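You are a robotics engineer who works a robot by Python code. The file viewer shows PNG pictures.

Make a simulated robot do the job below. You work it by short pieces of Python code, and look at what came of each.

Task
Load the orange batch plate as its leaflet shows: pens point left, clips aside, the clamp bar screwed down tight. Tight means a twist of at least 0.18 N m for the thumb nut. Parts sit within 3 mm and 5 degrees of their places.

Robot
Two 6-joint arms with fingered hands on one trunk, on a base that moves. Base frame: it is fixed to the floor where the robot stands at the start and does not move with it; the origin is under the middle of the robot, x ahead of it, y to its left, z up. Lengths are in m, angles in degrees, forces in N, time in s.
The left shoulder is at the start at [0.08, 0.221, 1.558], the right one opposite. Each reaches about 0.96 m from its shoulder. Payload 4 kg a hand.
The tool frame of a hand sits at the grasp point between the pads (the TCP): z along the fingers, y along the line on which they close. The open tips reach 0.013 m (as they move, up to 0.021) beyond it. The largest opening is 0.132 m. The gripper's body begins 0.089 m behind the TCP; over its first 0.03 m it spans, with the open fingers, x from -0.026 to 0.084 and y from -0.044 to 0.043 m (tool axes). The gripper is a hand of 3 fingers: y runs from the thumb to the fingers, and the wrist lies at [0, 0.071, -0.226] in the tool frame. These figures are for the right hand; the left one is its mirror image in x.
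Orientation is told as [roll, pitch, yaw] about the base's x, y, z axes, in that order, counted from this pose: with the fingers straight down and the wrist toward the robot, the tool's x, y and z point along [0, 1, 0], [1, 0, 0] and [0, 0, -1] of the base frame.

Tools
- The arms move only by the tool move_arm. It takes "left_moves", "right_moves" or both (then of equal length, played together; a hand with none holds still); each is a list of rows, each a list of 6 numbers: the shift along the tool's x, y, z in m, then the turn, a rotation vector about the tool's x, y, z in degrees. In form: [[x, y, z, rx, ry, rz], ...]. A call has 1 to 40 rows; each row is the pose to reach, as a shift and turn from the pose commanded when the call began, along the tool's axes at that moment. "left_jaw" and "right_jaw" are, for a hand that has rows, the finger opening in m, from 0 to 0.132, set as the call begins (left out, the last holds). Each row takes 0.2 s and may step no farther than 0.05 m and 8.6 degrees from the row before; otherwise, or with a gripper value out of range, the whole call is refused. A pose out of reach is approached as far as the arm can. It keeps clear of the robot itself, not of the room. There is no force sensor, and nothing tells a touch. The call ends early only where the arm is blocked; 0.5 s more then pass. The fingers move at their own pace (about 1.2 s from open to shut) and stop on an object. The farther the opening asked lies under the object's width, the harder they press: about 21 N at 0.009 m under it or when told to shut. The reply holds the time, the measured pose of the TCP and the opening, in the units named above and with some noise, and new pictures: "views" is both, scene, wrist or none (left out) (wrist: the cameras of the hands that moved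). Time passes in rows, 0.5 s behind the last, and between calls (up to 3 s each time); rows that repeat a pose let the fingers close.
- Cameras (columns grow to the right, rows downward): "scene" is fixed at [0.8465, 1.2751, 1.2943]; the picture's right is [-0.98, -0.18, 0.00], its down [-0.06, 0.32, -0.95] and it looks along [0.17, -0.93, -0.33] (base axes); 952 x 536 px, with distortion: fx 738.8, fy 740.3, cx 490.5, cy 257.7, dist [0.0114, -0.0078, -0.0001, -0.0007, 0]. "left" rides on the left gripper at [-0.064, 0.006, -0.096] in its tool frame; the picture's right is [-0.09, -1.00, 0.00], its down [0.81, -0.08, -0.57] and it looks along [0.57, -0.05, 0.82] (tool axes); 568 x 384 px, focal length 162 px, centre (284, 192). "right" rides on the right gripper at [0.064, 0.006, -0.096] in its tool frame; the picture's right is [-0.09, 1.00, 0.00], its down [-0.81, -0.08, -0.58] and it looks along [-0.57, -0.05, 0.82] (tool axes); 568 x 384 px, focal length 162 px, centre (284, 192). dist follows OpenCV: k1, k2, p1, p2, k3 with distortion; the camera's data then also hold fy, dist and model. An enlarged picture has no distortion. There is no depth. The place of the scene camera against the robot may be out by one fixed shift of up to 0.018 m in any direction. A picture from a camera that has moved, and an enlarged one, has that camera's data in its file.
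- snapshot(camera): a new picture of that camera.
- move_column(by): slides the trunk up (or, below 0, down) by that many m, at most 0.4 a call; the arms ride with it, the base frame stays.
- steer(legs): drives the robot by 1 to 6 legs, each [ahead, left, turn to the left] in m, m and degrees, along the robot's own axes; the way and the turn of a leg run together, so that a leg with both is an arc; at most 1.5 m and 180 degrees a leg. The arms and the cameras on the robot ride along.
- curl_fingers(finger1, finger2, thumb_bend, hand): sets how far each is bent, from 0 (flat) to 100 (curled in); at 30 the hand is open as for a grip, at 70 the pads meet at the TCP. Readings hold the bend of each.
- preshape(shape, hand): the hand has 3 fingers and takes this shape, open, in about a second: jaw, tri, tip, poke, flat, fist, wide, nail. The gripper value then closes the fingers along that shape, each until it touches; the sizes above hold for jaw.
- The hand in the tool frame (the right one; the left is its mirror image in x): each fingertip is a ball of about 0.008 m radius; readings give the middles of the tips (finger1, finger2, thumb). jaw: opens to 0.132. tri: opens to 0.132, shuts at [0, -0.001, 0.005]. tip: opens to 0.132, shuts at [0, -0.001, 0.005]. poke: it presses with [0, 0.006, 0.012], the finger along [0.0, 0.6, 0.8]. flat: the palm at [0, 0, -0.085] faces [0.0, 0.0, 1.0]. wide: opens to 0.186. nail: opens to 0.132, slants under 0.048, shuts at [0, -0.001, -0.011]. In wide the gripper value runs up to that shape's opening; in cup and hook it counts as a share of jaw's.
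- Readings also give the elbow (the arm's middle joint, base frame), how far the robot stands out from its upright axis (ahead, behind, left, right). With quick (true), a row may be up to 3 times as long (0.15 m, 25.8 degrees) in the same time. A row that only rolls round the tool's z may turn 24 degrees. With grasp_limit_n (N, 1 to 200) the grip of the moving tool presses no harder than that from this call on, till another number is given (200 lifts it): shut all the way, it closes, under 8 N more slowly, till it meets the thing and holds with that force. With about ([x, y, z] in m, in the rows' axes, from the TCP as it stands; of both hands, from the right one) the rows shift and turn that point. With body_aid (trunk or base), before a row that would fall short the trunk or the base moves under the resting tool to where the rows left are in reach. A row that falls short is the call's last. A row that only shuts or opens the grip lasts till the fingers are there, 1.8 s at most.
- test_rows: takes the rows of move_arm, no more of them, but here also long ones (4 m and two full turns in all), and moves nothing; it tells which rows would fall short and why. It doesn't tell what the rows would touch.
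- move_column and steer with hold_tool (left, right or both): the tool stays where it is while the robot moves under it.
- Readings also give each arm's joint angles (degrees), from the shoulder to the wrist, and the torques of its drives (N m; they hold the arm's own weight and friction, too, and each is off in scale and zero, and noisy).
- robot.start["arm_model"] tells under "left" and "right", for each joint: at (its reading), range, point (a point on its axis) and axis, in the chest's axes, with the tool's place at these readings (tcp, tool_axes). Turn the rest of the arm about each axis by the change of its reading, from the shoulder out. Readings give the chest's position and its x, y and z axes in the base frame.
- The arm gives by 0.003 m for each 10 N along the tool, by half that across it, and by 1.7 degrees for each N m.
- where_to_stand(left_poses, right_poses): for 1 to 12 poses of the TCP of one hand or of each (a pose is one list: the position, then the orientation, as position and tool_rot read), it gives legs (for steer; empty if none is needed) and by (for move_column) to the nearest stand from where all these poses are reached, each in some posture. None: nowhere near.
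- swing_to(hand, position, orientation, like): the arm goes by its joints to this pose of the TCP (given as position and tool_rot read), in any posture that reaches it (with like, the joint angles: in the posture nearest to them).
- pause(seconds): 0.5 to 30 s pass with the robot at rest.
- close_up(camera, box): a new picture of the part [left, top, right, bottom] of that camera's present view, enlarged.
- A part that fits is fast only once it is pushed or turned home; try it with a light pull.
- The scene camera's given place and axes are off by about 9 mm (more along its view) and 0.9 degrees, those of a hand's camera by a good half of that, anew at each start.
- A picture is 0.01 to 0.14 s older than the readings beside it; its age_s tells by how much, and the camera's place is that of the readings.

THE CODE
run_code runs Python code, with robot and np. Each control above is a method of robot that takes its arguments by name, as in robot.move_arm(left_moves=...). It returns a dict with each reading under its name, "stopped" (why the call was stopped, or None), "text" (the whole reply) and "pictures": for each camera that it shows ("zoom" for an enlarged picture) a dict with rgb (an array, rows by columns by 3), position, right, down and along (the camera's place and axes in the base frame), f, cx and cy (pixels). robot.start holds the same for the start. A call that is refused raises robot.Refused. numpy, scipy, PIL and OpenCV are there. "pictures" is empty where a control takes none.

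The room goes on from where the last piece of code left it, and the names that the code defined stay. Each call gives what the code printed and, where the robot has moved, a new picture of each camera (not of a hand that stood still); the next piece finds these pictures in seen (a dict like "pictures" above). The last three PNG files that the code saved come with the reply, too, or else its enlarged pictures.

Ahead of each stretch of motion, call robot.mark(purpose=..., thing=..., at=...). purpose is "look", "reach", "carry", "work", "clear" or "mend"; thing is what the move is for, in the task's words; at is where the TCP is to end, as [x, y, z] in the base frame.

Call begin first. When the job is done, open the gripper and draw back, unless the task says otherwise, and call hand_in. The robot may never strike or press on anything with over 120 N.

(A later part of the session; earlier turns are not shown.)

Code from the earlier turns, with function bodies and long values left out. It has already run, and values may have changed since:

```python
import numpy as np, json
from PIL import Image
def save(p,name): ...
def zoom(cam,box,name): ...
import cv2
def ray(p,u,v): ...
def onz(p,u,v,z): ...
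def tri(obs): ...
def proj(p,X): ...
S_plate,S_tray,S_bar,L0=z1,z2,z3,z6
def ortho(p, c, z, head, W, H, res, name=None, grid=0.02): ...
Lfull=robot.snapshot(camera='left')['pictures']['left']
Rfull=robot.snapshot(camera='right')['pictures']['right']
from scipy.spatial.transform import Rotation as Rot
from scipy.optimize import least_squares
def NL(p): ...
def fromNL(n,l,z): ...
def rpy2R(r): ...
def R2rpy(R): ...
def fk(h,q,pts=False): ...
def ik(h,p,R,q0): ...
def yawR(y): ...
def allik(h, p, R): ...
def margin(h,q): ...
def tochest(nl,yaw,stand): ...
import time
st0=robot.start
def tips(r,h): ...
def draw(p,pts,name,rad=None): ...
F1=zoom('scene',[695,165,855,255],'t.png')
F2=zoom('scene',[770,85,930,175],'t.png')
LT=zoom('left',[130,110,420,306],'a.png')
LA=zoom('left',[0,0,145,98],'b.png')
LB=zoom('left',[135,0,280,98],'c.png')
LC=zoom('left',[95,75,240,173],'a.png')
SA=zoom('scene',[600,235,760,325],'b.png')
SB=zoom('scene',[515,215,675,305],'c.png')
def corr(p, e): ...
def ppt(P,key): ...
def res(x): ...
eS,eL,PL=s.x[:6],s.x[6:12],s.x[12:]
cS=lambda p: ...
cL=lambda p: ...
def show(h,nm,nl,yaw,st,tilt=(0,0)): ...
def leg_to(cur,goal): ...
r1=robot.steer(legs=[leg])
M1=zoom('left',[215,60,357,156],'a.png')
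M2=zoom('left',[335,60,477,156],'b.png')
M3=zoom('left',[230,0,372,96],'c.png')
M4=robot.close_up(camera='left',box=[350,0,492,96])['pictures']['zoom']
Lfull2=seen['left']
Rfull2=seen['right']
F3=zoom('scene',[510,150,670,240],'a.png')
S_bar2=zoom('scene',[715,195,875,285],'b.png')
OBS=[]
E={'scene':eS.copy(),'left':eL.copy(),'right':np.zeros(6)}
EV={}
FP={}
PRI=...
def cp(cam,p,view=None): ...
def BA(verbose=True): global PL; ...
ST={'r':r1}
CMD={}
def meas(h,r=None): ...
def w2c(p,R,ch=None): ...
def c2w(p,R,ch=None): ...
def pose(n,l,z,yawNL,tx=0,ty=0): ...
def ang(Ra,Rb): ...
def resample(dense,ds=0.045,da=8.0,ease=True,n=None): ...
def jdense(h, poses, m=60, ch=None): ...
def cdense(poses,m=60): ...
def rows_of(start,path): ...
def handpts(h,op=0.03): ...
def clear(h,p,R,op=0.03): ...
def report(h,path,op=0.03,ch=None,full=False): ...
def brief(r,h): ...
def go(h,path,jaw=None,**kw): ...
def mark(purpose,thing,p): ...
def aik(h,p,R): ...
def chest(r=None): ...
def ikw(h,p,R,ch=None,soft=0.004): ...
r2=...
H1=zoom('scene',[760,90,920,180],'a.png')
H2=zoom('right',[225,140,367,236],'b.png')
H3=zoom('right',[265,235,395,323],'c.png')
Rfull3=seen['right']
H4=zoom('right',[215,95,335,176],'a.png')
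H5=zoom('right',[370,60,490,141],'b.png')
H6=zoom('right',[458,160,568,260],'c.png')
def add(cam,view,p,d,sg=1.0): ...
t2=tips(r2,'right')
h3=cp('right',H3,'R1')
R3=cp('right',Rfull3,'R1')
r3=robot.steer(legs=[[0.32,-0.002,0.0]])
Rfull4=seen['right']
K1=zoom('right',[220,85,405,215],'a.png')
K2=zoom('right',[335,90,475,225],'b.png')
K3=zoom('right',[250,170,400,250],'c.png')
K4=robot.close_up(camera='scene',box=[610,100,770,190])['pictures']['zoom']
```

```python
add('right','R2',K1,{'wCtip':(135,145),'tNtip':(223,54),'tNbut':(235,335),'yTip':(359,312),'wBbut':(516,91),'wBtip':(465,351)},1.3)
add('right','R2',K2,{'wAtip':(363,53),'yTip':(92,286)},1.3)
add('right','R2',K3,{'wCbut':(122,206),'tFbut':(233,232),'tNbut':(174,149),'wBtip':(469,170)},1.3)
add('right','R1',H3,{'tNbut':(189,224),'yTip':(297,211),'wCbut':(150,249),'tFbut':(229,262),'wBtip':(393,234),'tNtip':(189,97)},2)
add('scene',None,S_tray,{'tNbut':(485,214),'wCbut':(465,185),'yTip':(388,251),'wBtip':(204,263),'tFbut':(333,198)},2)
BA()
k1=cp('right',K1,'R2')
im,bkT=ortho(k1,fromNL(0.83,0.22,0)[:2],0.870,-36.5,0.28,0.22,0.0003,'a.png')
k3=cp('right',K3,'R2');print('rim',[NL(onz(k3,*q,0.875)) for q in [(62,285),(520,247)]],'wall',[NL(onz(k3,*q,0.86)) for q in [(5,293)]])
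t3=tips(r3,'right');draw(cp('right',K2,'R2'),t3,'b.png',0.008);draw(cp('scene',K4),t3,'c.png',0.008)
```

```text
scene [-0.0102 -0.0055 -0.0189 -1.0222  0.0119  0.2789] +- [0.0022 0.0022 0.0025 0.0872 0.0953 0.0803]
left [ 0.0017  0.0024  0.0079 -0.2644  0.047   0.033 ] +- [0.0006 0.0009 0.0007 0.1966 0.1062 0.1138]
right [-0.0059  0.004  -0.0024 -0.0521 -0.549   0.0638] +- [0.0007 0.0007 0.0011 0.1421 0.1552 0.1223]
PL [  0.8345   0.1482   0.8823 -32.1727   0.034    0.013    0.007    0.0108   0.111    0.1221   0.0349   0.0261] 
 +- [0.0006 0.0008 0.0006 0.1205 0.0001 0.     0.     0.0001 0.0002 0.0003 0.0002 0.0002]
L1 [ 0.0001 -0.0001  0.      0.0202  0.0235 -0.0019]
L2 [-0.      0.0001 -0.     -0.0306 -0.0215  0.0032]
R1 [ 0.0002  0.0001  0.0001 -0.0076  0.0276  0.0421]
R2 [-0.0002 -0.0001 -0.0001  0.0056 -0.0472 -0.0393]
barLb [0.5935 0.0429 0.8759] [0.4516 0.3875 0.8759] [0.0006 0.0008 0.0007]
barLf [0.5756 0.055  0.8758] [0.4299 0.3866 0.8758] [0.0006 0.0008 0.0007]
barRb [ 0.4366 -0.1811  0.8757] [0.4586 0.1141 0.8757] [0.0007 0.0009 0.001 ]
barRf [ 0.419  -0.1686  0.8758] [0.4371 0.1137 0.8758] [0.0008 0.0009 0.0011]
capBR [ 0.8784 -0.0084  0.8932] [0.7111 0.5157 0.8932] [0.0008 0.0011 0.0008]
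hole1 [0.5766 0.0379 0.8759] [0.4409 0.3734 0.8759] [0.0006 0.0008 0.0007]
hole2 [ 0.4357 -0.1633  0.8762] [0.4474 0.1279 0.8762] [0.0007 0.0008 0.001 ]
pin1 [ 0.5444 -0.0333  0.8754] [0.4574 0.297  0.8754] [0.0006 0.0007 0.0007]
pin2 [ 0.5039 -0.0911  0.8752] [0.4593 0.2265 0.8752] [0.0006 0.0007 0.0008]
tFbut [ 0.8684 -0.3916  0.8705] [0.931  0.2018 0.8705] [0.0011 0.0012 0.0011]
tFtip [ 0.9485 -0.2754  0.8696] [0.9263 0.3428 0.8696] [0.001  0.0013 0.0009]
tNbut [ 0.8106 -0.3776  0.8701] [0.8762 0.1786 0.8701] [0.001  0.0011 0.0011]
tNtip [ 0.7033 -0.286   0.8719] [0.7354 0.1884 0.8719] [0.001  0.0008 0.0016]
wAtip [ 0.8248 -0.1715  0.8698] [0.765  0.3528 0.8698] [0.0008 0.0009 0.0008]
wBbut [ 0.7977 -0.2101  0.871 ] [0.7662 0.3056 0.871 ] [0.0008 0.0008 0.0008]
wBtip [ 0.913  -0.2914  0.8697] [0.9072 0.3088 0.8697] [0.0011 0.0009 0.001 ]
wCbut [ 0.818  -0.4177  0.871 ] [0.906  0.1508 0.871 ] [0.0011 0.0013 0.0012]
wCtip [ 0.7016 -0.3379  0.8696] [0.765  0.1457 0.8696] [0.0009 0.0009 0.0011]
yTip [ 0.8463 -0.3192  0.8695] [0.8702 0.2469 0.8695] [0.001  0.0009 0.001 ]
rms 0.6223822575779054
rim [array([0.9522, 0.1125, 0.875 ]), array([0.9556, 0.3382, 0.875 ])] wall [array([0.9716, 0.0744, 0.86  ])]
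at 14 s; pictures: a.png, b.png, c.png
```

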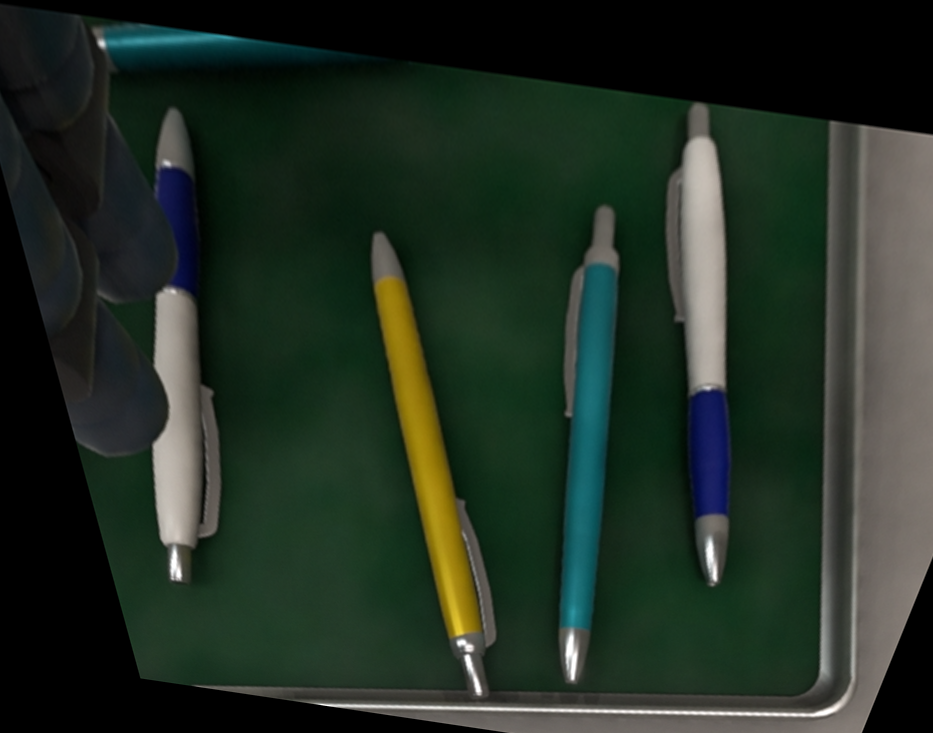

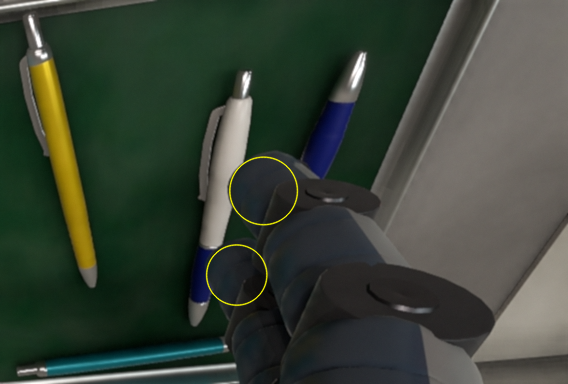

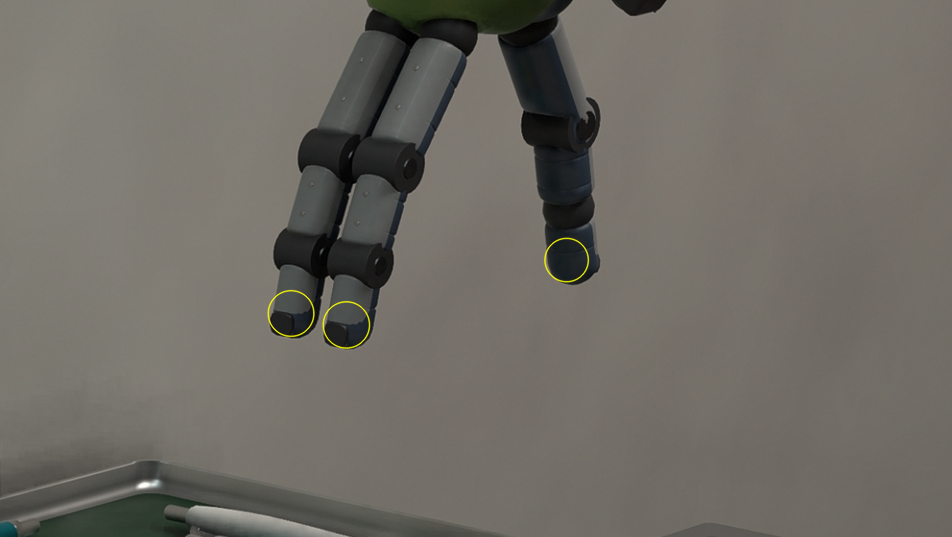

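```python
def pl(u,v,h=0):
    a=np.radians(PL[3]);return np.array([PL[0]+u*np.cos(a)-v*np.sin(a),PL[1]+u*np.sin(a)+v*np.cos(a),PL[2]+h])
def topl(X):
    a=np.radians(PL[3]);d=np.array(X)-PL[:3];return np.array([d[0]*np.cos(a)+d[1]*np.sin(a),-d[0]*np.sin(a)+d[1]*np.cos(a),d[2]])
la,lb,lc,l0=[cp('left',x,'L1') for x in (LA,LB,LC,L0)];m1,m2,m3,m4=[cp('left',x,'L2') for x in (M1,M2,M3,M4)]
f=lambda p,pts:[(topl(onz(p,*q,PL[2]))[:2]*1000).round(1) for q in pts]
print('tip3',f(la,[(125,262),(146,325),(178,341),(191,302)]))
print('tip5',f(lc,[(80,156),(87,205),(110,216),(130,186)]))
print('but6',f(lb,[(163,55),(204,56),(218,0),(262,37),(245,93),(264,138)]),f(l0,[(366,1),(387,19)]))
sa=cp('scene',SA);print('but6 scene',f(sa,[(590,174),(618,181)]),'but4',f(sa,[(366,117),(394,124)]),'tip6',f(sa,[(314,330),(332,336)]))
print('m3',f(m3,[(52,6),(160,10),(222,10),(328,11),(390,13),(497,15)]))
# depth
for p,top,bot in [(m2,(433,88),(411,87)),(m2,(298,86),(281,85)),(lb,(101,291),(118,292)),(la,(283,46),(319,56))]:
    X=onz(p,*top,PL[2]);hs=np.arange(0,0.012,0.0001);print('depth',hs[np.argmin([np.linalg.norm(proj(p,X-[0,0,h])-bot) for h in hs])])
im,_=ortho(sa,pl(-0.04,-0.005)[:2],PL[2],PL[3],0.19,0.14,0.0002,'a.png')
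im,_=ortho(l0,pl(-0.04,-0.005)[:2],PL[2],PL[3],0.19,0.14,0.0002,'b.png')
Z=zoom('scene',[350,275,440,345],'c.png')
```

```text
tip3 [array([23.5, 54.8]), array([20.6, 68.5]), array([14.5, 68. ]), array([11.4, 55.4])]
tip5 [array([-44.4,  55. ]), array([-47.7,  68.9]), array([-53.5,  68.4]), array([-56.8,  55.4])]
but6 [array([-74.2, -63.7]), array([-81.1, -68.8]), array([-80.7, -78.4]), array([-89.7, -78.9]), array([-89.9, -68.7]), array([-95.8, -64.3])] [array([-80.8, -78.1]), array([-89.6, -78.5])]
but6 scene [array([-80.4, -80.1]), array([-88.7, -80.2])] but4 [array([-11.2, -80. ]), array([-20.1, -80.1])] tip6 [array([-82.5,  67.4]), array([-87.8,  67.8])]
m3 [array([ 95.6, -64.2]), array([ 74.1, -63.9]), array([ 61.7, -64.1]), array([ 40.4, -64.2]), array([ 28. , -64.1]), array([  6.4, -64. ])]
depth 0.0071
depth 0.006900000000000001
depth 0.0071
depth 0.0073
at 14 s; pictures: a.png, b.png, c.png
```

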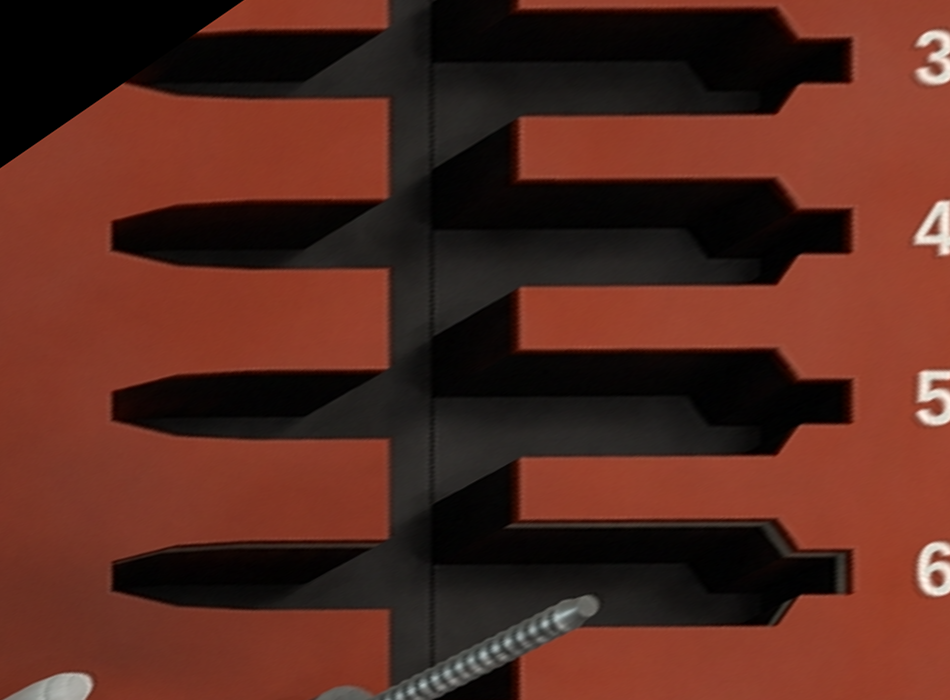

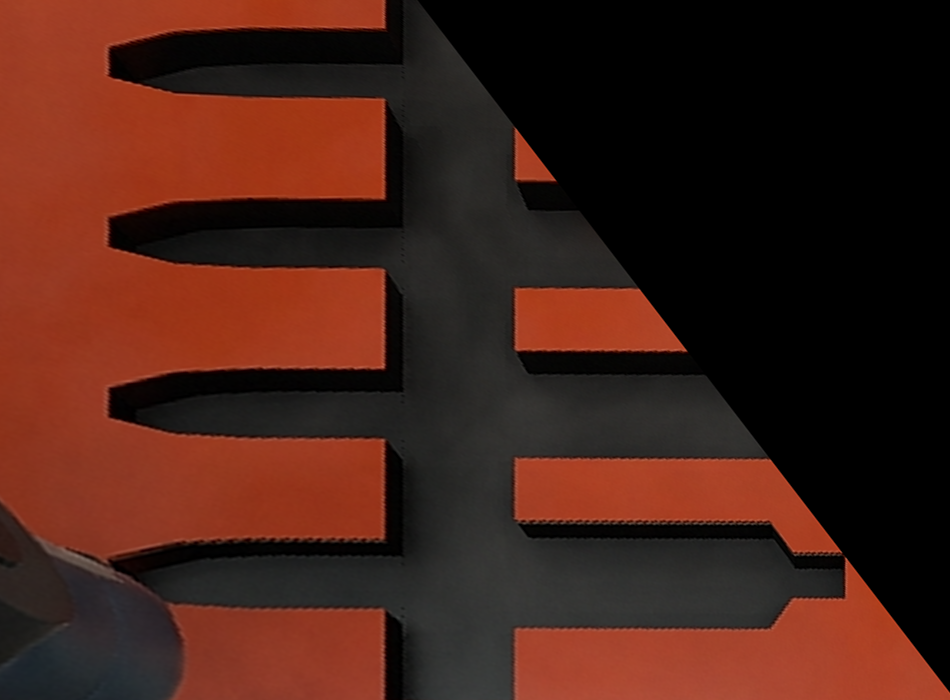

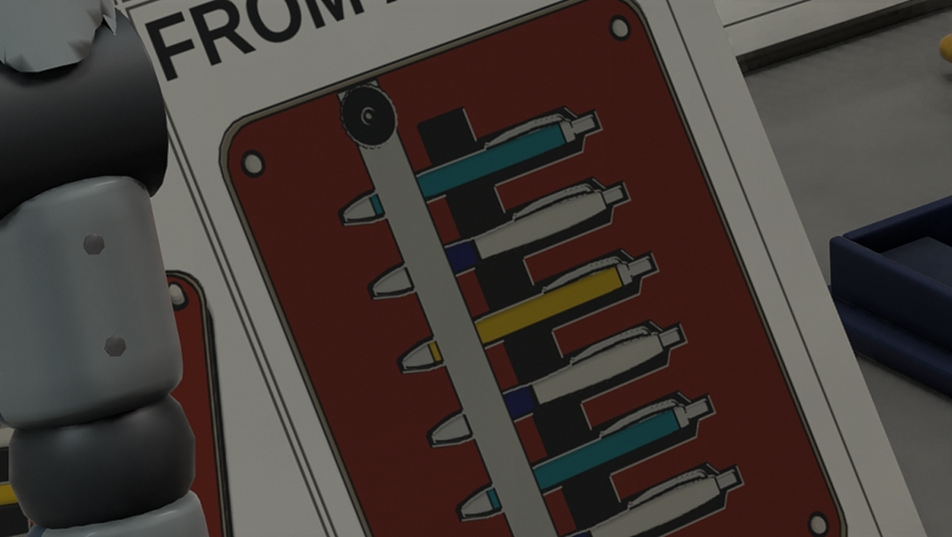

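```python
def resync(h):
    p,R=meas(h);y=R2rpy(R);CMD[h]=(p,R)
# after the drive: commanded orientation stays level, only the heading changed
CMD['right']=(meas('right')[0],yawR(R2rpy(meas('right')[1])[2]));CMD['left']=(meas('left')[0],yawR(R2rpy(meas('left')[1])[2]))
PEN={'tealN':(bkT(571,682),bkT(604,206)),'whiteC':(bkT(712,585),bkT(698,102)),'yellow':(bkT(379,232),bkT(479,697)),'whiteB':(bkT(172,107),bkT(180,582))}
for k,(t,b) in PEN.items(): print(k,NL(t),NL(b),np.linalg.norm(t-b))
def grasp_pose(tip,but,flip,dist,z):
    d=tip-but;d[2]=0;d/=np.linalg.norm(d);hd=np.degrees(np.arctan2(d[1],d[0]))
    R=yawR(hd-90+(180 if flip else 0));p=tip-d*dist+R[:,1]*0.0005;p[2]=z
    return p,R
def up(P,dz): return (P[0]+[0,0,dz],P[1])
G=grasp_pose(*PEN['tealN'],False,0.059,0.8785)
path=resample(cdense([CMD['right'],up(G,0.035)]),ds=0.015);report('right',path)
mark('reach','teal pen',G[0])
r4=go('right',path,jaw=0.020);print(r4['right_fingertips'])
```

```text
tealN [0.7353 0.1886 0.87  ] [0.8781 0.1787 0.87  ] 0.14314276090672548
whiteC [0.7644 0.1463 0.87  ] [0.9093 0.1505 0.87  ] 0.14496085678554743
yellow [0.8703 0.2462 0.87  ] [0.7308 0.2162 0.87  ] 0.1426893478855377
whiteB [0.9078 0.3083 0.87  ] [0.7653 0.3059 0.87  ] 0.14252020909330715
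right 7 rows, joint margin 12.8 {'wall': 0.119, 'leaf2': 0.207, 'leaf1': 0.678, 'box': 0.075, 'nuts': 0.191, 'studs': 0.407}
t 15.9 stopped None right [0.7932 0.187  0.9147] rot [-0.3, -0.2, 49.6] w 0.0206 q [-5.0, 4.5, 0.0, 84.1, -39.3, -94.2, -82.3] trunk 0.029
   err tool [ 1.2  1.8 -1.2] [-0.2  -0.3  -0.07]
[[0.0121, 0.0193, 0.0046], [-0.0114, 0.0188, 0.0049], [-0.0002, -0.0171, 0.0041]]
at 16 s; pictures: scene, right
```

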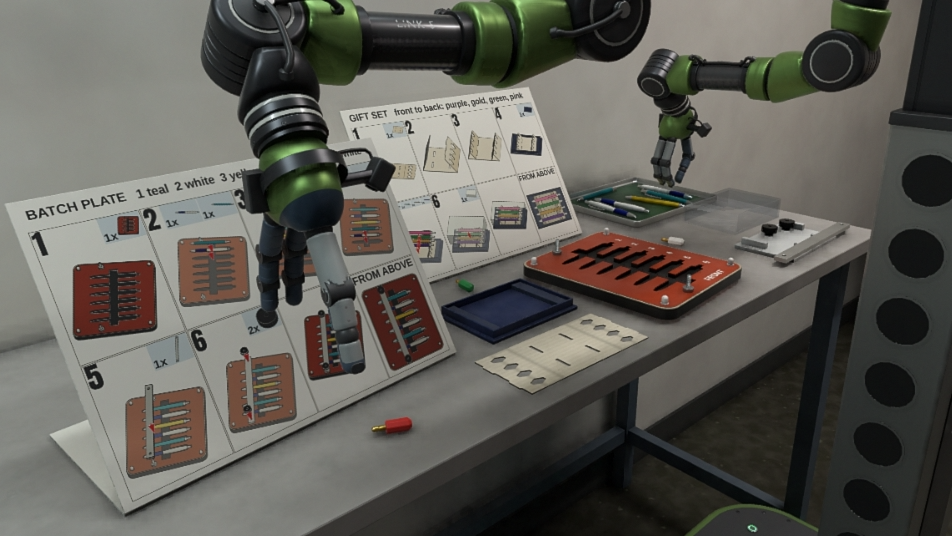

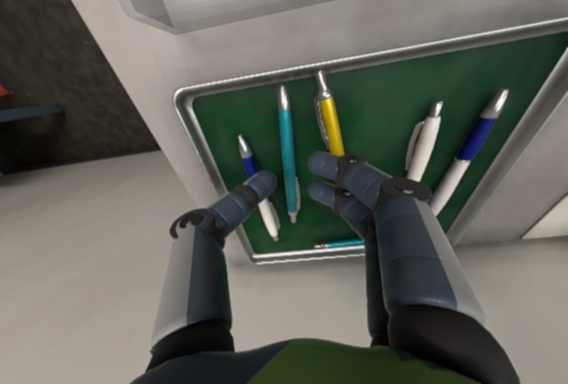

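```python
N1=zoom('right',[225,75,365,170],'a.png');N2=zoom('right',[225,140,367,250],'b.png');N3=zoom('scene',[590,130,750,220],'c.png')
t4=tips(r4,'right')
draw(cp('right',N2),t4,'b.png',0.008);draw(cp('scene',N3),t4,'c.png',0.008)
for k in (N1,N2):
    q=cp('right',k);print({n:np.round(proj(q,FP[n]),1) for n in ('wCtip','tNtip','tNbut','wCbut','tFbut')},k['position'],k['age_s'])
print(seen['right']['position'],meas('right')[0]+meas('right')[1]@np.array([0.064,0.006,-0.096]))
```

```text
{'wCtip': array([ 65.2, 246.7]), 'tNtip': array([235.6,  50.4]), 'tNbut': array([280.4, 590.5]), 'wCbut': array([210.1, 663.9]), 'tFbut': array([365.7, 693.3])} [ 0.7027 -0.2754  1.0106] 0.104
{'wCtip': array([ 91.5, -13.9]), 'tNtip': array([ 238.7, -183.4]), 'tNbut': array([277.4, 283.1]), 'wCbut': array([216.7, 346.4]), 'tFbut': array([351.1, 371.8])} [ 0.7027 -0.2754  1.0106] 0.104
[ 0.7027 -0.2754  1.0106] [ 0.7034 -0.2754  1.0104]
at 16 s; pictures: a.png, b.png, c.png
```

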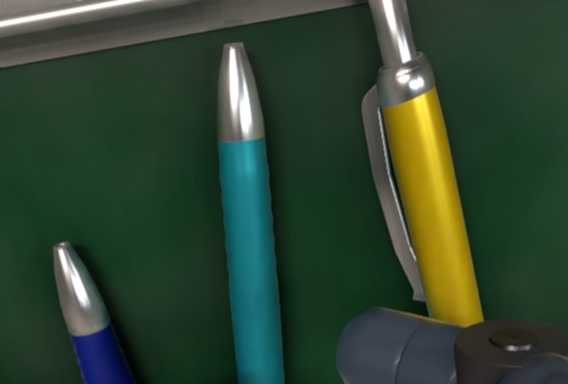

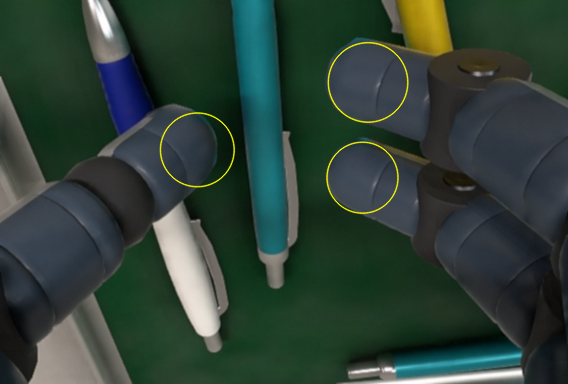

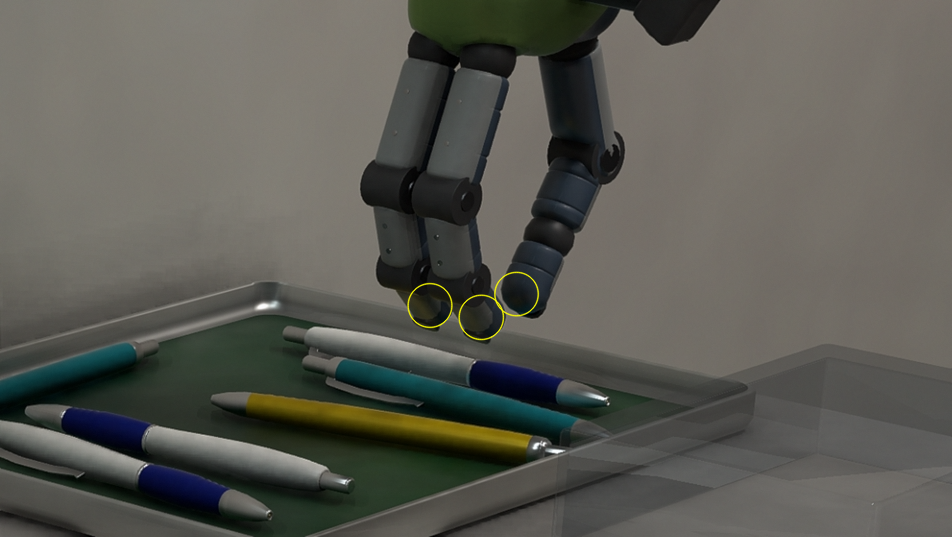

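```python
add('right','R3',N1,{'wCtip':(61,244),'tNtip':(233,44)},1.3)
add('right','R3',N2,{'tNbut':(277,285),'wCbut':(215,348),'tFbut':(349,372)},1.3)
for X,q in zip(t4[:2],[(369,82),(362,178)]): OBS.append(('right','R3',N2,X,*q,3))
BA(False);print(E['right'],EV['R3']);print({k:NL(FP[k]) for k in ('tNtip','tNbut','wCtip','wCbut')})
def pen_view(pics,tip,but,z,name=None,res=0.00015,W=0.05):
    # ortho strip along the pen, tip up; first picture that covers a pixel wins
    d=tip-but;hd=np.degrees(np.arctan2(d[1],d[0]));c=(tip+but)/2;out=None
    for p in pics:
        im,bk=ortho(p,c[:2],z,hd,W,0.165,res)
        w=dict(p);w['rgb']=np.full_like(p['rgb'],255);m=ortho(w,c[:2],z,hd,W,0.165,res)[0].min(2)>250
        if out is None: out=im.copy();have=m
        else: out[~have]=im[~have];have=have|m
    return out,bk
def show_strip(im,name,res=0.00015):
    im=np.clip((im/255.)**0.75*255,0,255).astype(np.uint8).copy();H,W=im.shape[:2]
    for y in range(0,H,12): im[y:y+3,W//2]=(255,0,255)
    for s in (-1,1):
        y=int(H/2+s*0.0715/res);im[y,W//2-40:W//2+40:2]=(255,0,255)
    im=np.ascontiguousarray(np.rot90(im));Image.fromarray(im).save(name);return im
im,bk=pen_view([cp('right',N1,'R3'),cp('right',N2,'R3')],*PEN['tealN'],0.870);show_strip(im,'a.png');print(im.shape)
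def edges(im,rows,half,res=0.00015,win=12):
    g=cv2.GaussianBlur(im.astype(np.float32),(0,0),1.2);c=im.shape[1]/2;o=[]
    for y in rows:
        s=g[y-4:y+5].mean(0);d=np.linalg.norm(np.gradient(s,axis=0),axis=1);e=[]
        for sg in (-1,1):
            x0=int(c+sg*half/res);a=d[x0-win:x0+win+1];i=a.argmax();lo,hi=max(0,i-2),i+3;e.append(x0-win+(a[lo:hi]*np.arange(len(a))[lo:hi]).sum()/a[lo:hi].sum())
        o.append((y,((e[0]+e[1])/2-c)*res*1000,(e[1]-e[0])*res*1000))
    return np.array(o)
print(edges(im,range(200,900,70),0.005).round(2))
```

```text
[-0.0059  0.0038 -0.002  -0.072  -0.5458  0.107 ] [ 0.0001  0.      0.0002  0.0018  0.0283 -0.0049]
{'tNtip': array([0.7348, 0.1883, 0.8725]), 'tNbut': array([0.8759, 0.1784, 0.8706]), 'wCtip': array([0.7644, 0.1455, 0.8699]), 'wCbut': array([0.9056, 0.1505, 0.8713])}
(1100, 333, 3)
[[200.    -0.52   9.58]
 [270.    -0.52  10.18]
 [340.    -0.53  10.77]
 [410.    -0.57  11.23]
 [480.    -0.59  11.23]
 [550.    -0.67  11.36]
 [620.     0.08  12.93]
 [690.    -0.69  11.39]
 [760.    -0.6   11.51]
 [830.    -0.68  11.39]]
at 16 s; pictures: a.png
```

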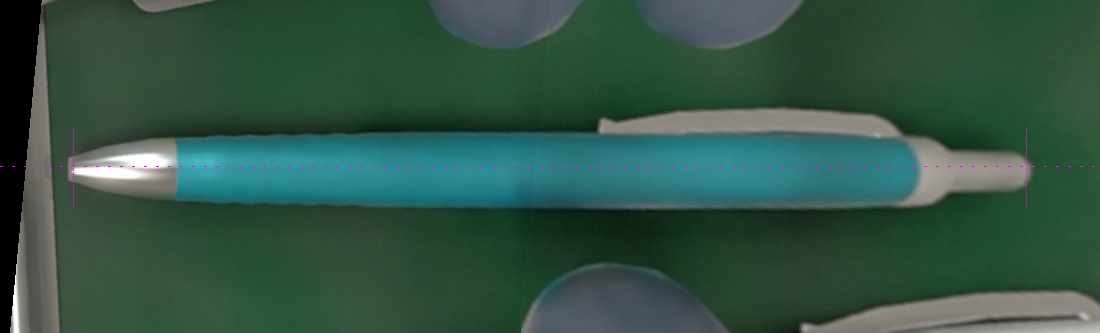

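```python
def off(h,fz=1.0):
    p,R=meas(h);d=p-CMD[h][0];d[2]*=fz;return d
def comp(P,d): return (P[0]-d,P[1])
tip,but=bk(166.5-0.53/0.15,68),bk(166.5-0.68/0.15,1012);PEN['tealN']=(tip,but)
G=grasp_pose(tip,but,False,0.058,0.879);d=off('right',0.7);Gc=comp(G,d)
path=[(Gc[0]+[0,0,z],Gc[1]) for z in (0.026,0.014,0.005,0.0)]
mark('reach','teal pen',G[0])
r=go('right',path,jaw=0.017);print('to target (tool mm)',(G[1].T@(meas('right')[0]-G[0])*1000).round(1),r['right_fingertips'])
```

```text
t 17.3 stopped None right [0.7926 0.1845 0.8814] rot [-0.3, -0.2, 49.7] w 0.0172 q [-4.6, 5.6, 0.0, 76.9, -39.2, -89.2, -78.8] trunk 0.029
   err tool [ 1.   1.7 -3.2] [-0.2  -0.3  -0.23]
to target (tool mm) [-0.2 -0.1 -2.4] [[0.0116, 0.0176, 0.0049], [-0.0116, 0.0166, 0.0047], [-0.0002, -0.0182, 0.0042]]
at 17 s; pictures: scene, right
```

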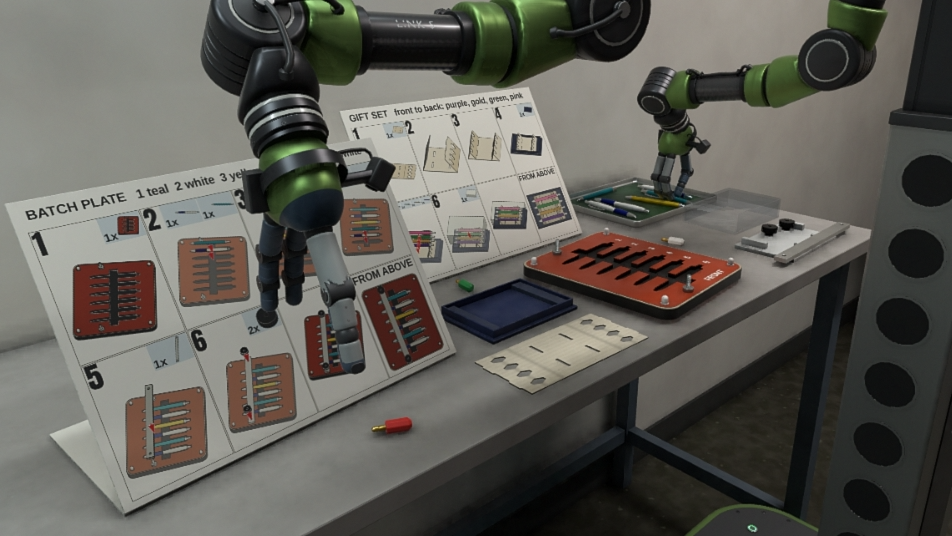

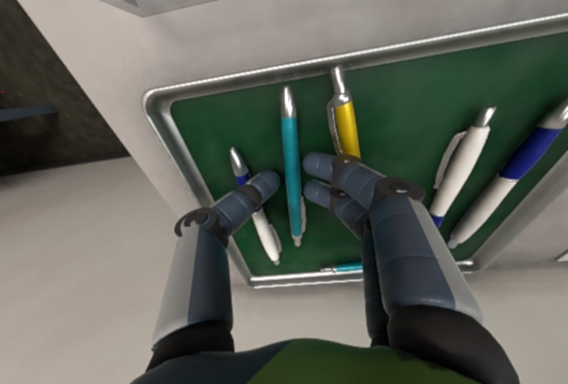

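```python
r5=r;print(r4['right_joint torques'],r5['right_joint torques'])
O1=zoom('right',[225,140,367,236],'a.png');O2=zoom('scene',[620,160,720,216],'b.png');O3=zoom('right',[225,70,367,166],'c.png')
t5=tips(r5,'right');draw(cp('right',O1),t5,'a.png',0.008);draw(cp('scene',O2),t5,'b.png',0.008)
print(proj(cp('right',O3),FP['tNtip']),proj(cp('right',O1),FP['wCtip']),proj(cp('right',O3),FP['wCtip']))
```

```text
[-0.16, 10.65, 0.11, 6.76, -0.49, -0.06, -0.13] [0.21, 10.66, -0.38, 6.91, -0.54, -0.05, -0.22]
[238.0484  70.1801] [23.0707 38.2074] [ 23.0707 318.2074]
at 17 s; pictures: c.png, a.png, b.png
```

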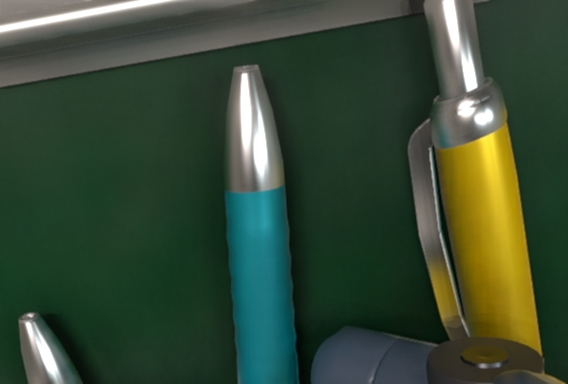

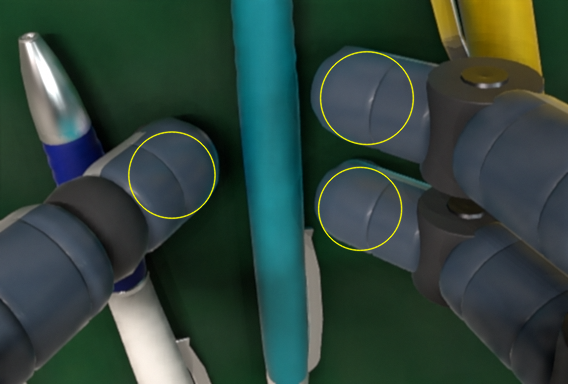

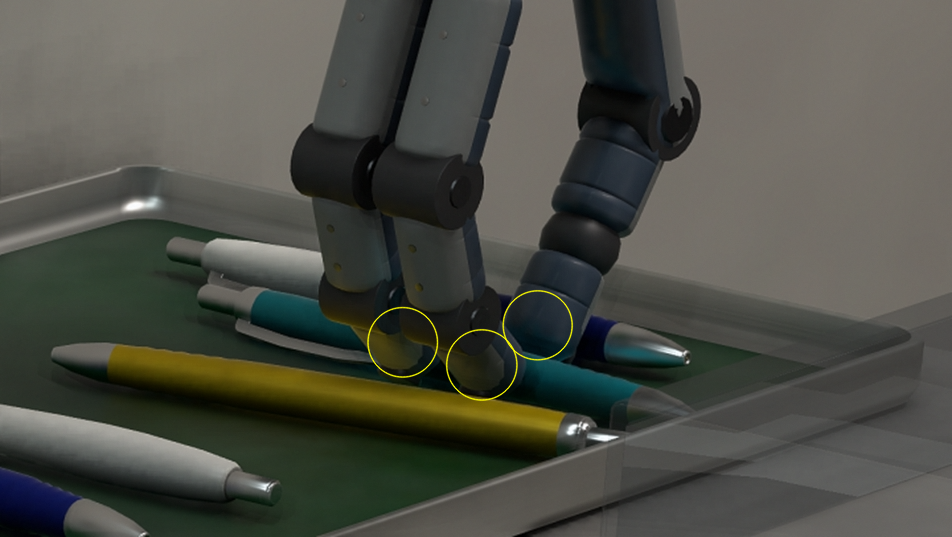

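```python
def tcp_from_cam(h,p):
    # invert the nominal mount
    Rc=np.c_[p['right'],p['down'],p['along']];U,_,Vt=np.linalg.svd(Rc);Rc=U@Vt
    R=Rc@MOUNT[h][1].T;return np.array(p['position'])-R@MOUNT[h][0],R
MOUNT={}
for h,lst in (('right',[(st0,st0['pictures']['right']),(r1,Rfull2),(r2,Rfull3),(r3,Rfull4),(r4,N1)]),('left',[(st0,st0['pictures']['left']),(r1,Lfull2)])):
    ts=[];Rs=[]
    for rr,p in lst:
        pp,R=meas(h,rr);ts.append(R.T@(p['position']-pp));Rs.append(R.T@np.c_[p['right'],p['down'],p['along']])
    print(h,np.array(ts)*1000);MOUNT[h]=(np.mean(ts,0),Rot.from_matrix(Rs).mean().as_matrix())
print(seen['right']['position'],O1['position'],O3['position'],robot.snapshot(camera='right')['pictures']['right']['position'])
print(meas('right')[0],tcp_from_cam('right',O1)[0])
```

```text
right [[ 63.6676   5.9323 -95.9995]
 [ 64.4199   6.1138 -94.0859]
 [ 64.4118   7.3122 -97.3126]
 [ 63.9417   7.7488 -94.3117]
 [ 64.4823   5.5633 -96.2201]]
left [[-63.6318   4.4319 -96.4191]
 [-64.9972   6.2397 -96.5246]]
[ 0.7021 -0.2768  0.9751] [ 0.7021 -0.2768  0.9751] [ 0.7021 -0.2768  0.9751] [ 0.7021 -0.2768  0.9751]
[ 0.7469 -0.3232  0.8814] [ 0.7473 -0.3232  0.8797]
at 17 s; pictures: none, as the robot has not moved
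```

```python
MOUNT['right']=(np.array([0.064,0.006,-0.096]),MOUNT['right'][1]);MOUNT['left']=(np.array([-0.064,0.006,-0.096]),MOUNT['left'][1])
VW={}
def newview(v,h,r,pic):
    a=meas(h,r);b=tcp_from_cam(h,pic)
    VW[v]=dict(h=h,p=(a[0]+b[0])/2,R=Rot.from_matrix([a[1],b[1]]).mean().as_matrix(),d=np.zeros(6),cmd=CMD.get(h))
for v,h,rr,p in [('L1','left',st0,Lfull),('L2','left',r1,Lfull2),('R0','right',st0,Rfull),('R1','right',r2,Rfull3),('R2','right',r3,Rfull4),('R3','right',r4,N1),('R4','right',r5,O1)]: newview(v,h,rr,p)
def vpose(v,d=None):
    w=VW[v];d=w['d'] if d is None else d
    return w['p']+d[:3],Rot.from_rotvec(np.radians(d[3:])).as_matrix()@w['R']
def cam_at(h,P,pic,e=None):
    e=E[h] if e is None else e;t,Rm=MOUNT[h];Rc=P[1]@Rm
    q=dict(pic);q['position']=P[0]+P[1]@t+Rc@e[:3];q['right'],q['down'],q['along']=(Rc@Rot.from_rotvec(np.radians(e[3:])).as_matrix()).T
    return q
def cp(cam,p,view=None):
    if cam=='scene' or view is None: return corr(p,E[cam])
    return cam_at(cam,vpose(view),p)
class TP:  # point in the tool frame of a view
    def __init__(s,v,x): s.v=v;s.x=np.array(x,float)
    def __repr__(s): return 'TP(%s,%s)'%(s.v,s.x)
OBS=[o for o in OBS if not isinstance(o[3],np.ndarray)]
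def tipobs(cam,v,r,pic,d,sg):
    h=VW[v]['h']
    for i,q in d.items(): OBS.append((cam,v if cam!='scene' else None,pic,TP(v,r[h+'_fingertips'][i]),*q,sg))
tipobs('scene','L1',st0,F1,{1:(134,374),2:(767,392)},5);tipobs('scene','R0',st0,F2,{2:(367,354)},4);tipobs('scene','L2',r1,F3,{0:(270,274),1:(210,288),2:(664,387)},5)
tipobs('left','L1',st0,LT,{0:(72,88),1:(91,150),2:(495,157)},3)
tipobs('right','R1',r2,H2,{0:(388,139),1:(384,253),2:(153,215)},5);tipobs('scene','R1',r2,H1,{2:(468,441)},4)
tipobs('right','R2',r3,K2,{0:(264,188),1:(237,272)},3);tipobs('scene','R2',r3,K4,{0:(347,325),1:(291,314),2:(569,261)},4)
tipobs('right','R3',r4,N2,{0:(369,82),1:(362,178),2:(181,147)},6);tipobs('scene','R3',r4,N3,{0:(481,318),1:(429,306),2:(520,293)},4)
tipobs('right','R4',r5,O1,{0:(360,96),1:(359,206),2:(176,168)},5);tipobs('scene','R4',r5,O2,{0:(478,362),2:(540,326)},6)
O4=zoom('right',[230,200,372,296],'a.png');O5=zoom('right',[420,85,568,185],'b.png');O6=zoom('right',[400,180,548,280],'c.png')
for k in (O4,O5,O6): print({n:np.round(proj(cp('right',k,'R4'),FP[n])) for n in ('tNbut','wCbut','tFbut','wBbut','wAtip','wBtip')})
```

```text
{'tNbut': array([270., 176.]), 'wCbut': array([188., 250.]), 'tFbut': array([363., 278.]), 'wBbut': array([1019., -359.]), 'wAtip': array([1375., -428.]), 'wBtip': array([751., 195.])}
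{'tNbut': array([-471.,  610.]), 'wCbut': array([-549.,  681.]), 'tFbut': array([-381.,  708.]), 'wBbut': array([249.,  97.]), 'wAtip': array([590.,  30.]), 'wBtip': array([ -9., 629.])}
{'tNbut': array([-394.,  246.]), 'wCbut': array([-472.,  317.]), 'tFbut': array([-304.,  343.]), 'wBbut': array([ 326., -268.]), 'wAtip': array([ 667., -334.]), 'wBtip': array([ 68., 264.])}
at 17 s; pictures: a.png, b.png, c.png
```

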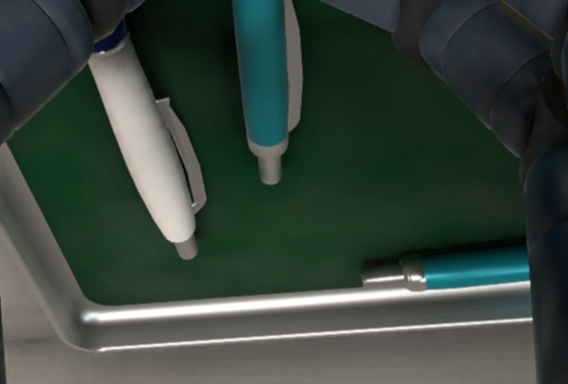

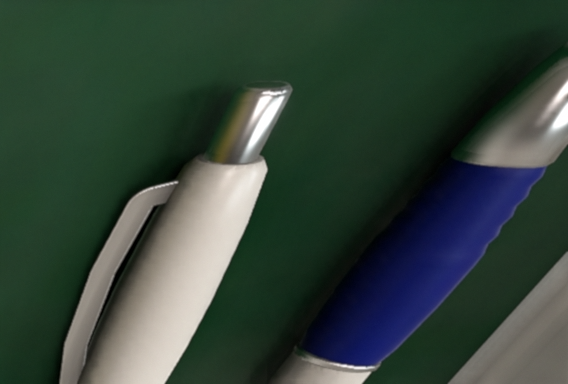

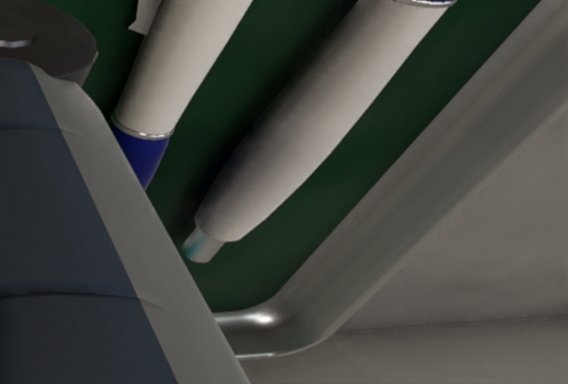

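```python
add('right','R4',O4,{'tNbut':(271,176),'wCbut':(187,251),'tFbut':(365,274)},1.5);add('right','R4',O5,{'wBbut':(268,88)},2);add('right','R4',O3,{'tNtip':(246,67),'wCtip':(29,317)},1.3)
add('right','R4',O6,{'wAbut':(196,253)},2);add('scene',None,S_tray,{'wAbut':(151,277)},2);add('right','R1',H3,{'wAbut':(445,231)},2)
fix={(id(N2),'tNbut'):(277,280),(id(N2),'wCbut'):(214,344),(id(K3),'tNbut'):(174,147),(id(K3),'wCbut'):(121,204),(id(K1),'tNbut'):(235,333)}
OBS=[(o[:4]+fix[(id(o[2]),o[3])]+o[6:]) if isinstance(o[3],str) and (id(o[2]),o[3]) in fix else o for o in OBS]
def BA(verbose=True,show=()):
    global PL
    vs=sorted({o[1] for o in OBS if o[1]}|{o[3].v for o in OBS if isinstance(o[3],TP)});fs=sorted({o[3] for o in OBS if isinstance(o[3],str)})
    for f in fs:
        if f not in FP: FP[f]=tri([(cp(o[0],o[2],o[1]),o[4],o[5]) for o in OBS if isinstance(o[3],str) and o[3]==f])[0]
    x0=np.r_[E['scene'],E['left'],E['right'],PL,np.concatenate([VW[v]['d'] for v in vs]),np.concatenate([FP[f] for f in fs])]
    n0=18+len(PL);n1=n0+6*len(vs);sv=np.array([.0007]*3+[.1]*3)
    def res(x):
        e={'scene':x[:6],'left':x[6:12],'right':x[12:18]};P=x[18:n0];ev={v:x[n0+6*i:n0+6*i+6] for i,v in enumerate(vs)};fp={f:x[n1+3*i:n1+3*i+3] for i,f in enumerate(fs)}
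        vp={v:vpose(v,ev[v]) for v in vs};cache={};r=[]
        for cam,view,p,k,u,v,sg in OBS:
            if (cam,view) not in cache:
                q=corr(p,e[cam]) if cam=='scene' else cam_at(cam,vp[view],p,e[cam]);cache[cam,view]={a:q[a] for a in ('position','right','down','along')}
            X=fp[k] if isinstance(k,str) else ppt(P,k) if isinstance(k,tuple) else vp[k.v][0]+vp[k.v][1]@k.x
            r+=list((proj({**p,**cache[cam,view]},X)-(u,v))/sg)
        for c in e: r+=list(e[c]/PRI[c])
        for v in vs: r+=list(ev[v]/sv)
        return np.array(r)
    sc=np.r_[([.01]*3+[1]*3)*3,.01,.01,.01,1,[.01]*8,([.01]*3+[1]*3)*len(vs),[.01]*(3*len(fs))]
    s=least_squares(res,x0,x_scale=sc,loss='soft_l1',f_scale=2,max_nfev=15)
    x=s.x;sd=np.sqrt(np.diag(np.linalg.inv(s.jac.T@s.jac)))
    E['scene'],E['left'],E['right']=x[:6],x[6:12],x[12:18];PL=x[18:n0]
    for i,v in enumerate(vs): VW[v]['d']=x[n0+6*i:n0+6*i+6]
    for i,f in enumerate(fs): FP[f]=x[n1+3*i:n1+3*i+3]
    if verbose:
        for i,c in enumerate(E): print(c,E[c],'+-',sd[6*i:6*i+6])
        print('PL',PL)
        for v in vs: print(v,(VW[v]['d']*[1e3,1e3,1e3,1,1,1]).round(2),NL(vpose(v)[0]))
    for i,f in enumerate(fs):
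        if f in show or show=='all': print(f,NL(FP[f]),sd[n1+3*i:n1+3*i+3])
    rr=s.fun[:2*len(OBS)].reshape(-1,2);print('rms',np.sqrt((rr**2).mean()))
    for o,q in zip(OBS,rr):
        if np.abs(q).max()>2.8: print('out',o[0],o[1],o[3],q)
t0=time.time();BA(show=('tNtip','tNbut','wCtip','wCbut','wAtip','wAbut','wBtip','wBbut','tFtip','tFbut','yTip'));print(time.time()-t0)
P=vpose('R4');print('pen in tool',[(P[1].T@(FP[k]-P[0])*1000).round(1) for k in ('tNtip','tNbut')],'cmd',NL(CMD['right'][0]))
```

```text
scene [-0.0076 -0.006  -0.0172 -1.0397 -0.0679  0.2449] +- [0.0021 0.0021 0.0028 0.0753 0.081  0.0742]
left [ 0.0023  0.0021  0.0068 -0.2945  0.121  -0.0759] +- [0.0006 0.0007 0.0006 0.1999 0.1251 0.1303]
right [-0.0051  0.0033 -0.0018 -0.1647 -0.4579  0.0392] +- [0.0005 0.0004 0.0006 0.1391 0.1511 0.1245]
PL [  0.8339   0.1481   0.8826 -32.0585   0.034    0.013    0.0069   0.0108   0.1108   0.1219   0.0349   0.0261]
L1 [-0.55  0.27 -0.37 -0.   -0.    0.01] [0.3827 0.5634 0.9848]
L2 [ 0.16  0.17 -0.21  0.01 -0.02 -0.02] [0.6434 0.6628 0.985 ]
R0 [ 0.14 -0.02 -0.1  -0.   -0.    0.  ] [ 0.7272 -0.2659  0.9417]
R1 [ 0.63 -0.01  0.54  0.04 -0.03 -0.07] [0.4607 0.1822 0.9871]
R2 [-0.75  0.49  0.35 -0.01  0.04  0.04] [0.7722 0.181  0.9866]
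R3 [ 0.17 -0.11  0.19 -0.02  0.01  0.01] [0.7929 0.1869 0.9149]
R4 [ 0.12 -0.95 -0.39 -0.   -0.03 -0.02] [0.7934 0.1841 0.88  ]
tFbut [0.9312 0.2023 0.8703] [0.0009 0.0009 0.0009]
tFtip [0.9255 0.3435 0.8699] [0.0009 0.0012 0.0008]
tNbut [0.8753 0.1795 0.8705] [0.0008 0.0009 0.0009]
tNtip [0.7352 0.1892 0.8719] [0.0006 0.0005 0.0013]
wAbut [0.9057 0.3409 0.8708] [0.0009 0.0008 0.0007]
wAtip [0.7644 0.3534 0.8702] [0.0006 0.0007 0.0007]
wBbut [0.7654 0.3065 0.8716] [0.0006 0.0006 0.0006]
wBtip [0.9068 0.3097 0.8702] [0.0009 0.0008 0.0008]
wCbut [0.9055 0.1511 0.8711] [0.0009 0.0011 0.0009]
wCtip [0.7651 0.1463 0.8698] [0.0006 0.0007 0.0008]
yTip [0.87   0.2476 0.8699] [0.0008 0.0008 0.0008]
rms 0.6503674009313207
4.321696519851685
pen in tool [array([58.4,  1.1,  7.8]), array([-82. ,   0.9,   9.8])] cmd [0.7936 0.1827 0.8782]
at 17 s; pictures: none, as the robot has not moved
```

```python
c=CMD['right'];Gc=(c[0]+c[1]@np.array([0,0.0007,0.0008]),c[1])
r6=go('right',[Gc,Gc],jaw=0.0,grasp_limit_n=6,views='wrist');print(r6['right_fingertips'],r6['right_bend'],r6['right_joint torques'])
O7=zoom('right',[225,70,367,250],'a.png')
```

```text
t 18.4 stopped None right [0.7923 0.1852 0.8805] rot [-0.3, -0.3, 49.7] w 0.0036 q [-4.6, 5.5, 0.0, 77.0, -39.2, -89.2, -78.7] trunk 0.029
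   err tool [ 1.5  1.7 -3.1] [-0.3  -0.3  -0.23]
[[0.0123, 0.0106, 0.0051], [-0.012, 0.0116, 0.0056], [0.0002, -0.0104, 0.0042]] [68.0, 68.0, 69.0] [0.46, 9.78, -0.29, 6.28, -0.48, -0.13, -0.17]
at 18 s; pictures: scene, right, a.png
```

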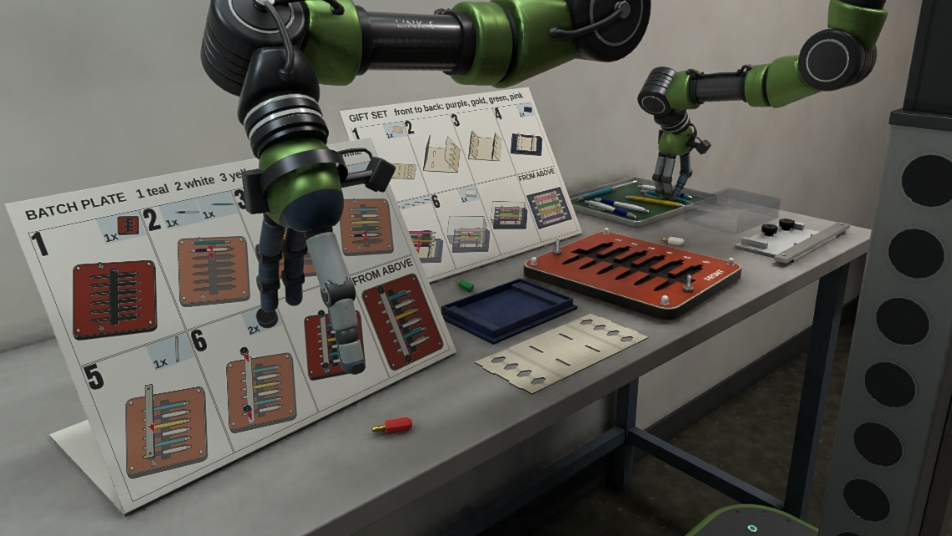

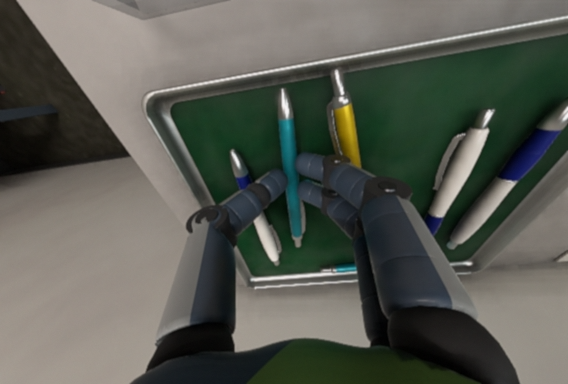

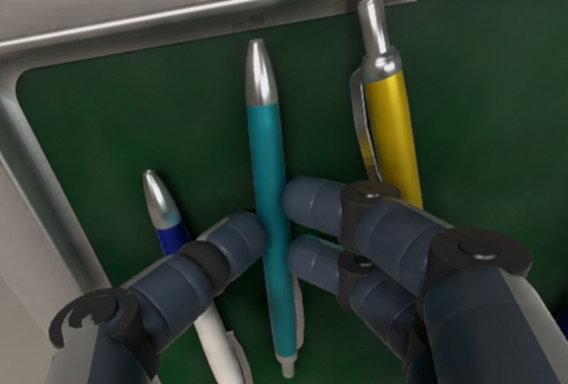

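```python
O8=zoom('right',[245,145,340,209],'a.png');O9=zoom('scene',[630,165,710,210],'b.png')
newview('R5','right',r6,O8)
P=vpose('R4');P5=(P[0]+P[1]@np.array([0,0.0007,0.0008]),P[1])
t6=[P5[0]+P5[1]@np.array(t) for t in r6['right_fingertips']]
draw(cam_at('right',P5,O8),t6,'a.png',0.008)
im=O9['rgb'].copy();q=cp('scene',O9)
pts=[FP['tNtip']*(1-s)+FP['tNbut']*s for s in np.linspace(0,1,15)]
draw(q,t6,'b.png',0.008);q2=dict(q);q2['rgb']=np.array(Image.open('b.png'));draw(q2,pts,'b.png')
print(NL(P5[0]),NL(vpose('R5')[0]))
```

```text
[0.7934 0.1848 0.8792] [0.7925 0.1849 0.8799]
at 18 s; pictures: a.png, b.png
```

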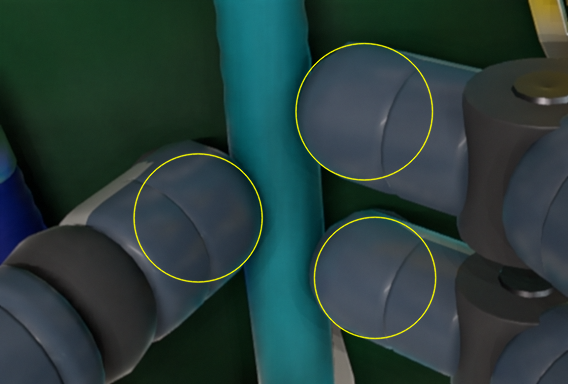

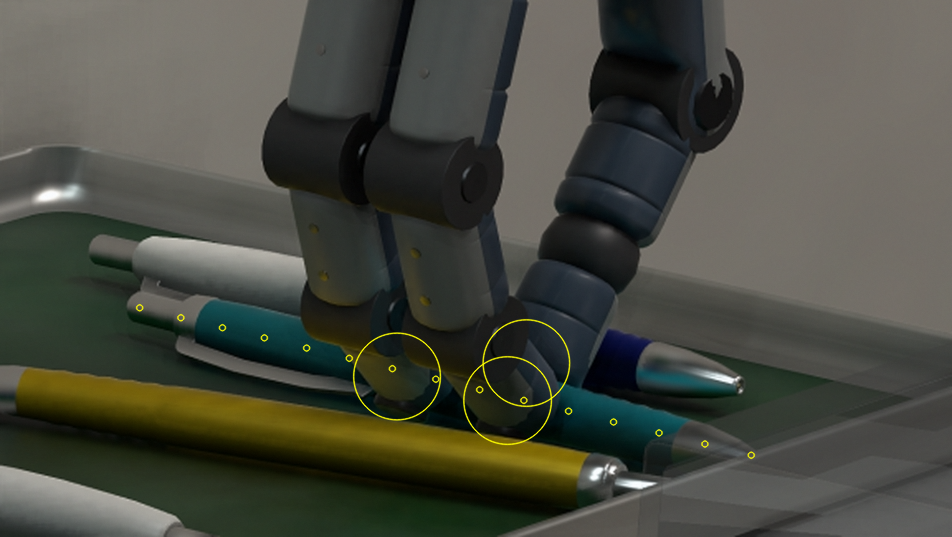

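```python
c=CMD['right'];mark('carry','teal pen',pl(0.085,0.008,0.013))
r7=go('right',[up(c,z) for z in (0.004,0.011,0.02,0.028)],views='wrist');print(r7['right_fingertips'],r7['right_bend'],r7['right_joint torques'])
O10=zoom('right',[225,70,367,250],'a.png');O11=zoom('scene',[610,150,730,218],'b.png')
```

```text
t 19.7 stopped None right [0.7929 0.1844 0.9063] rot [-0.3, -0.2, 49.7] w 0.0002 q [-4.7, 4.6, 0.0, 82.7, -39.3, -93.0, -81.8] trunk 0.029
   err tool [ 0.8  1.  -0.9] [-0.2  -0.3  -0.23]
[[0.012, 0.006, 0.0043], [-0.0122, 0.0065, 0.0037], [0.0004, -0.0034, 0.0023]] [71.0, 71.0, 73.0] [-0.06, 11.2, -0.38, 7.46, -0.55, -0.15, -0.19]
at 20 s; pictures: scene, right, a.png, b.png
```

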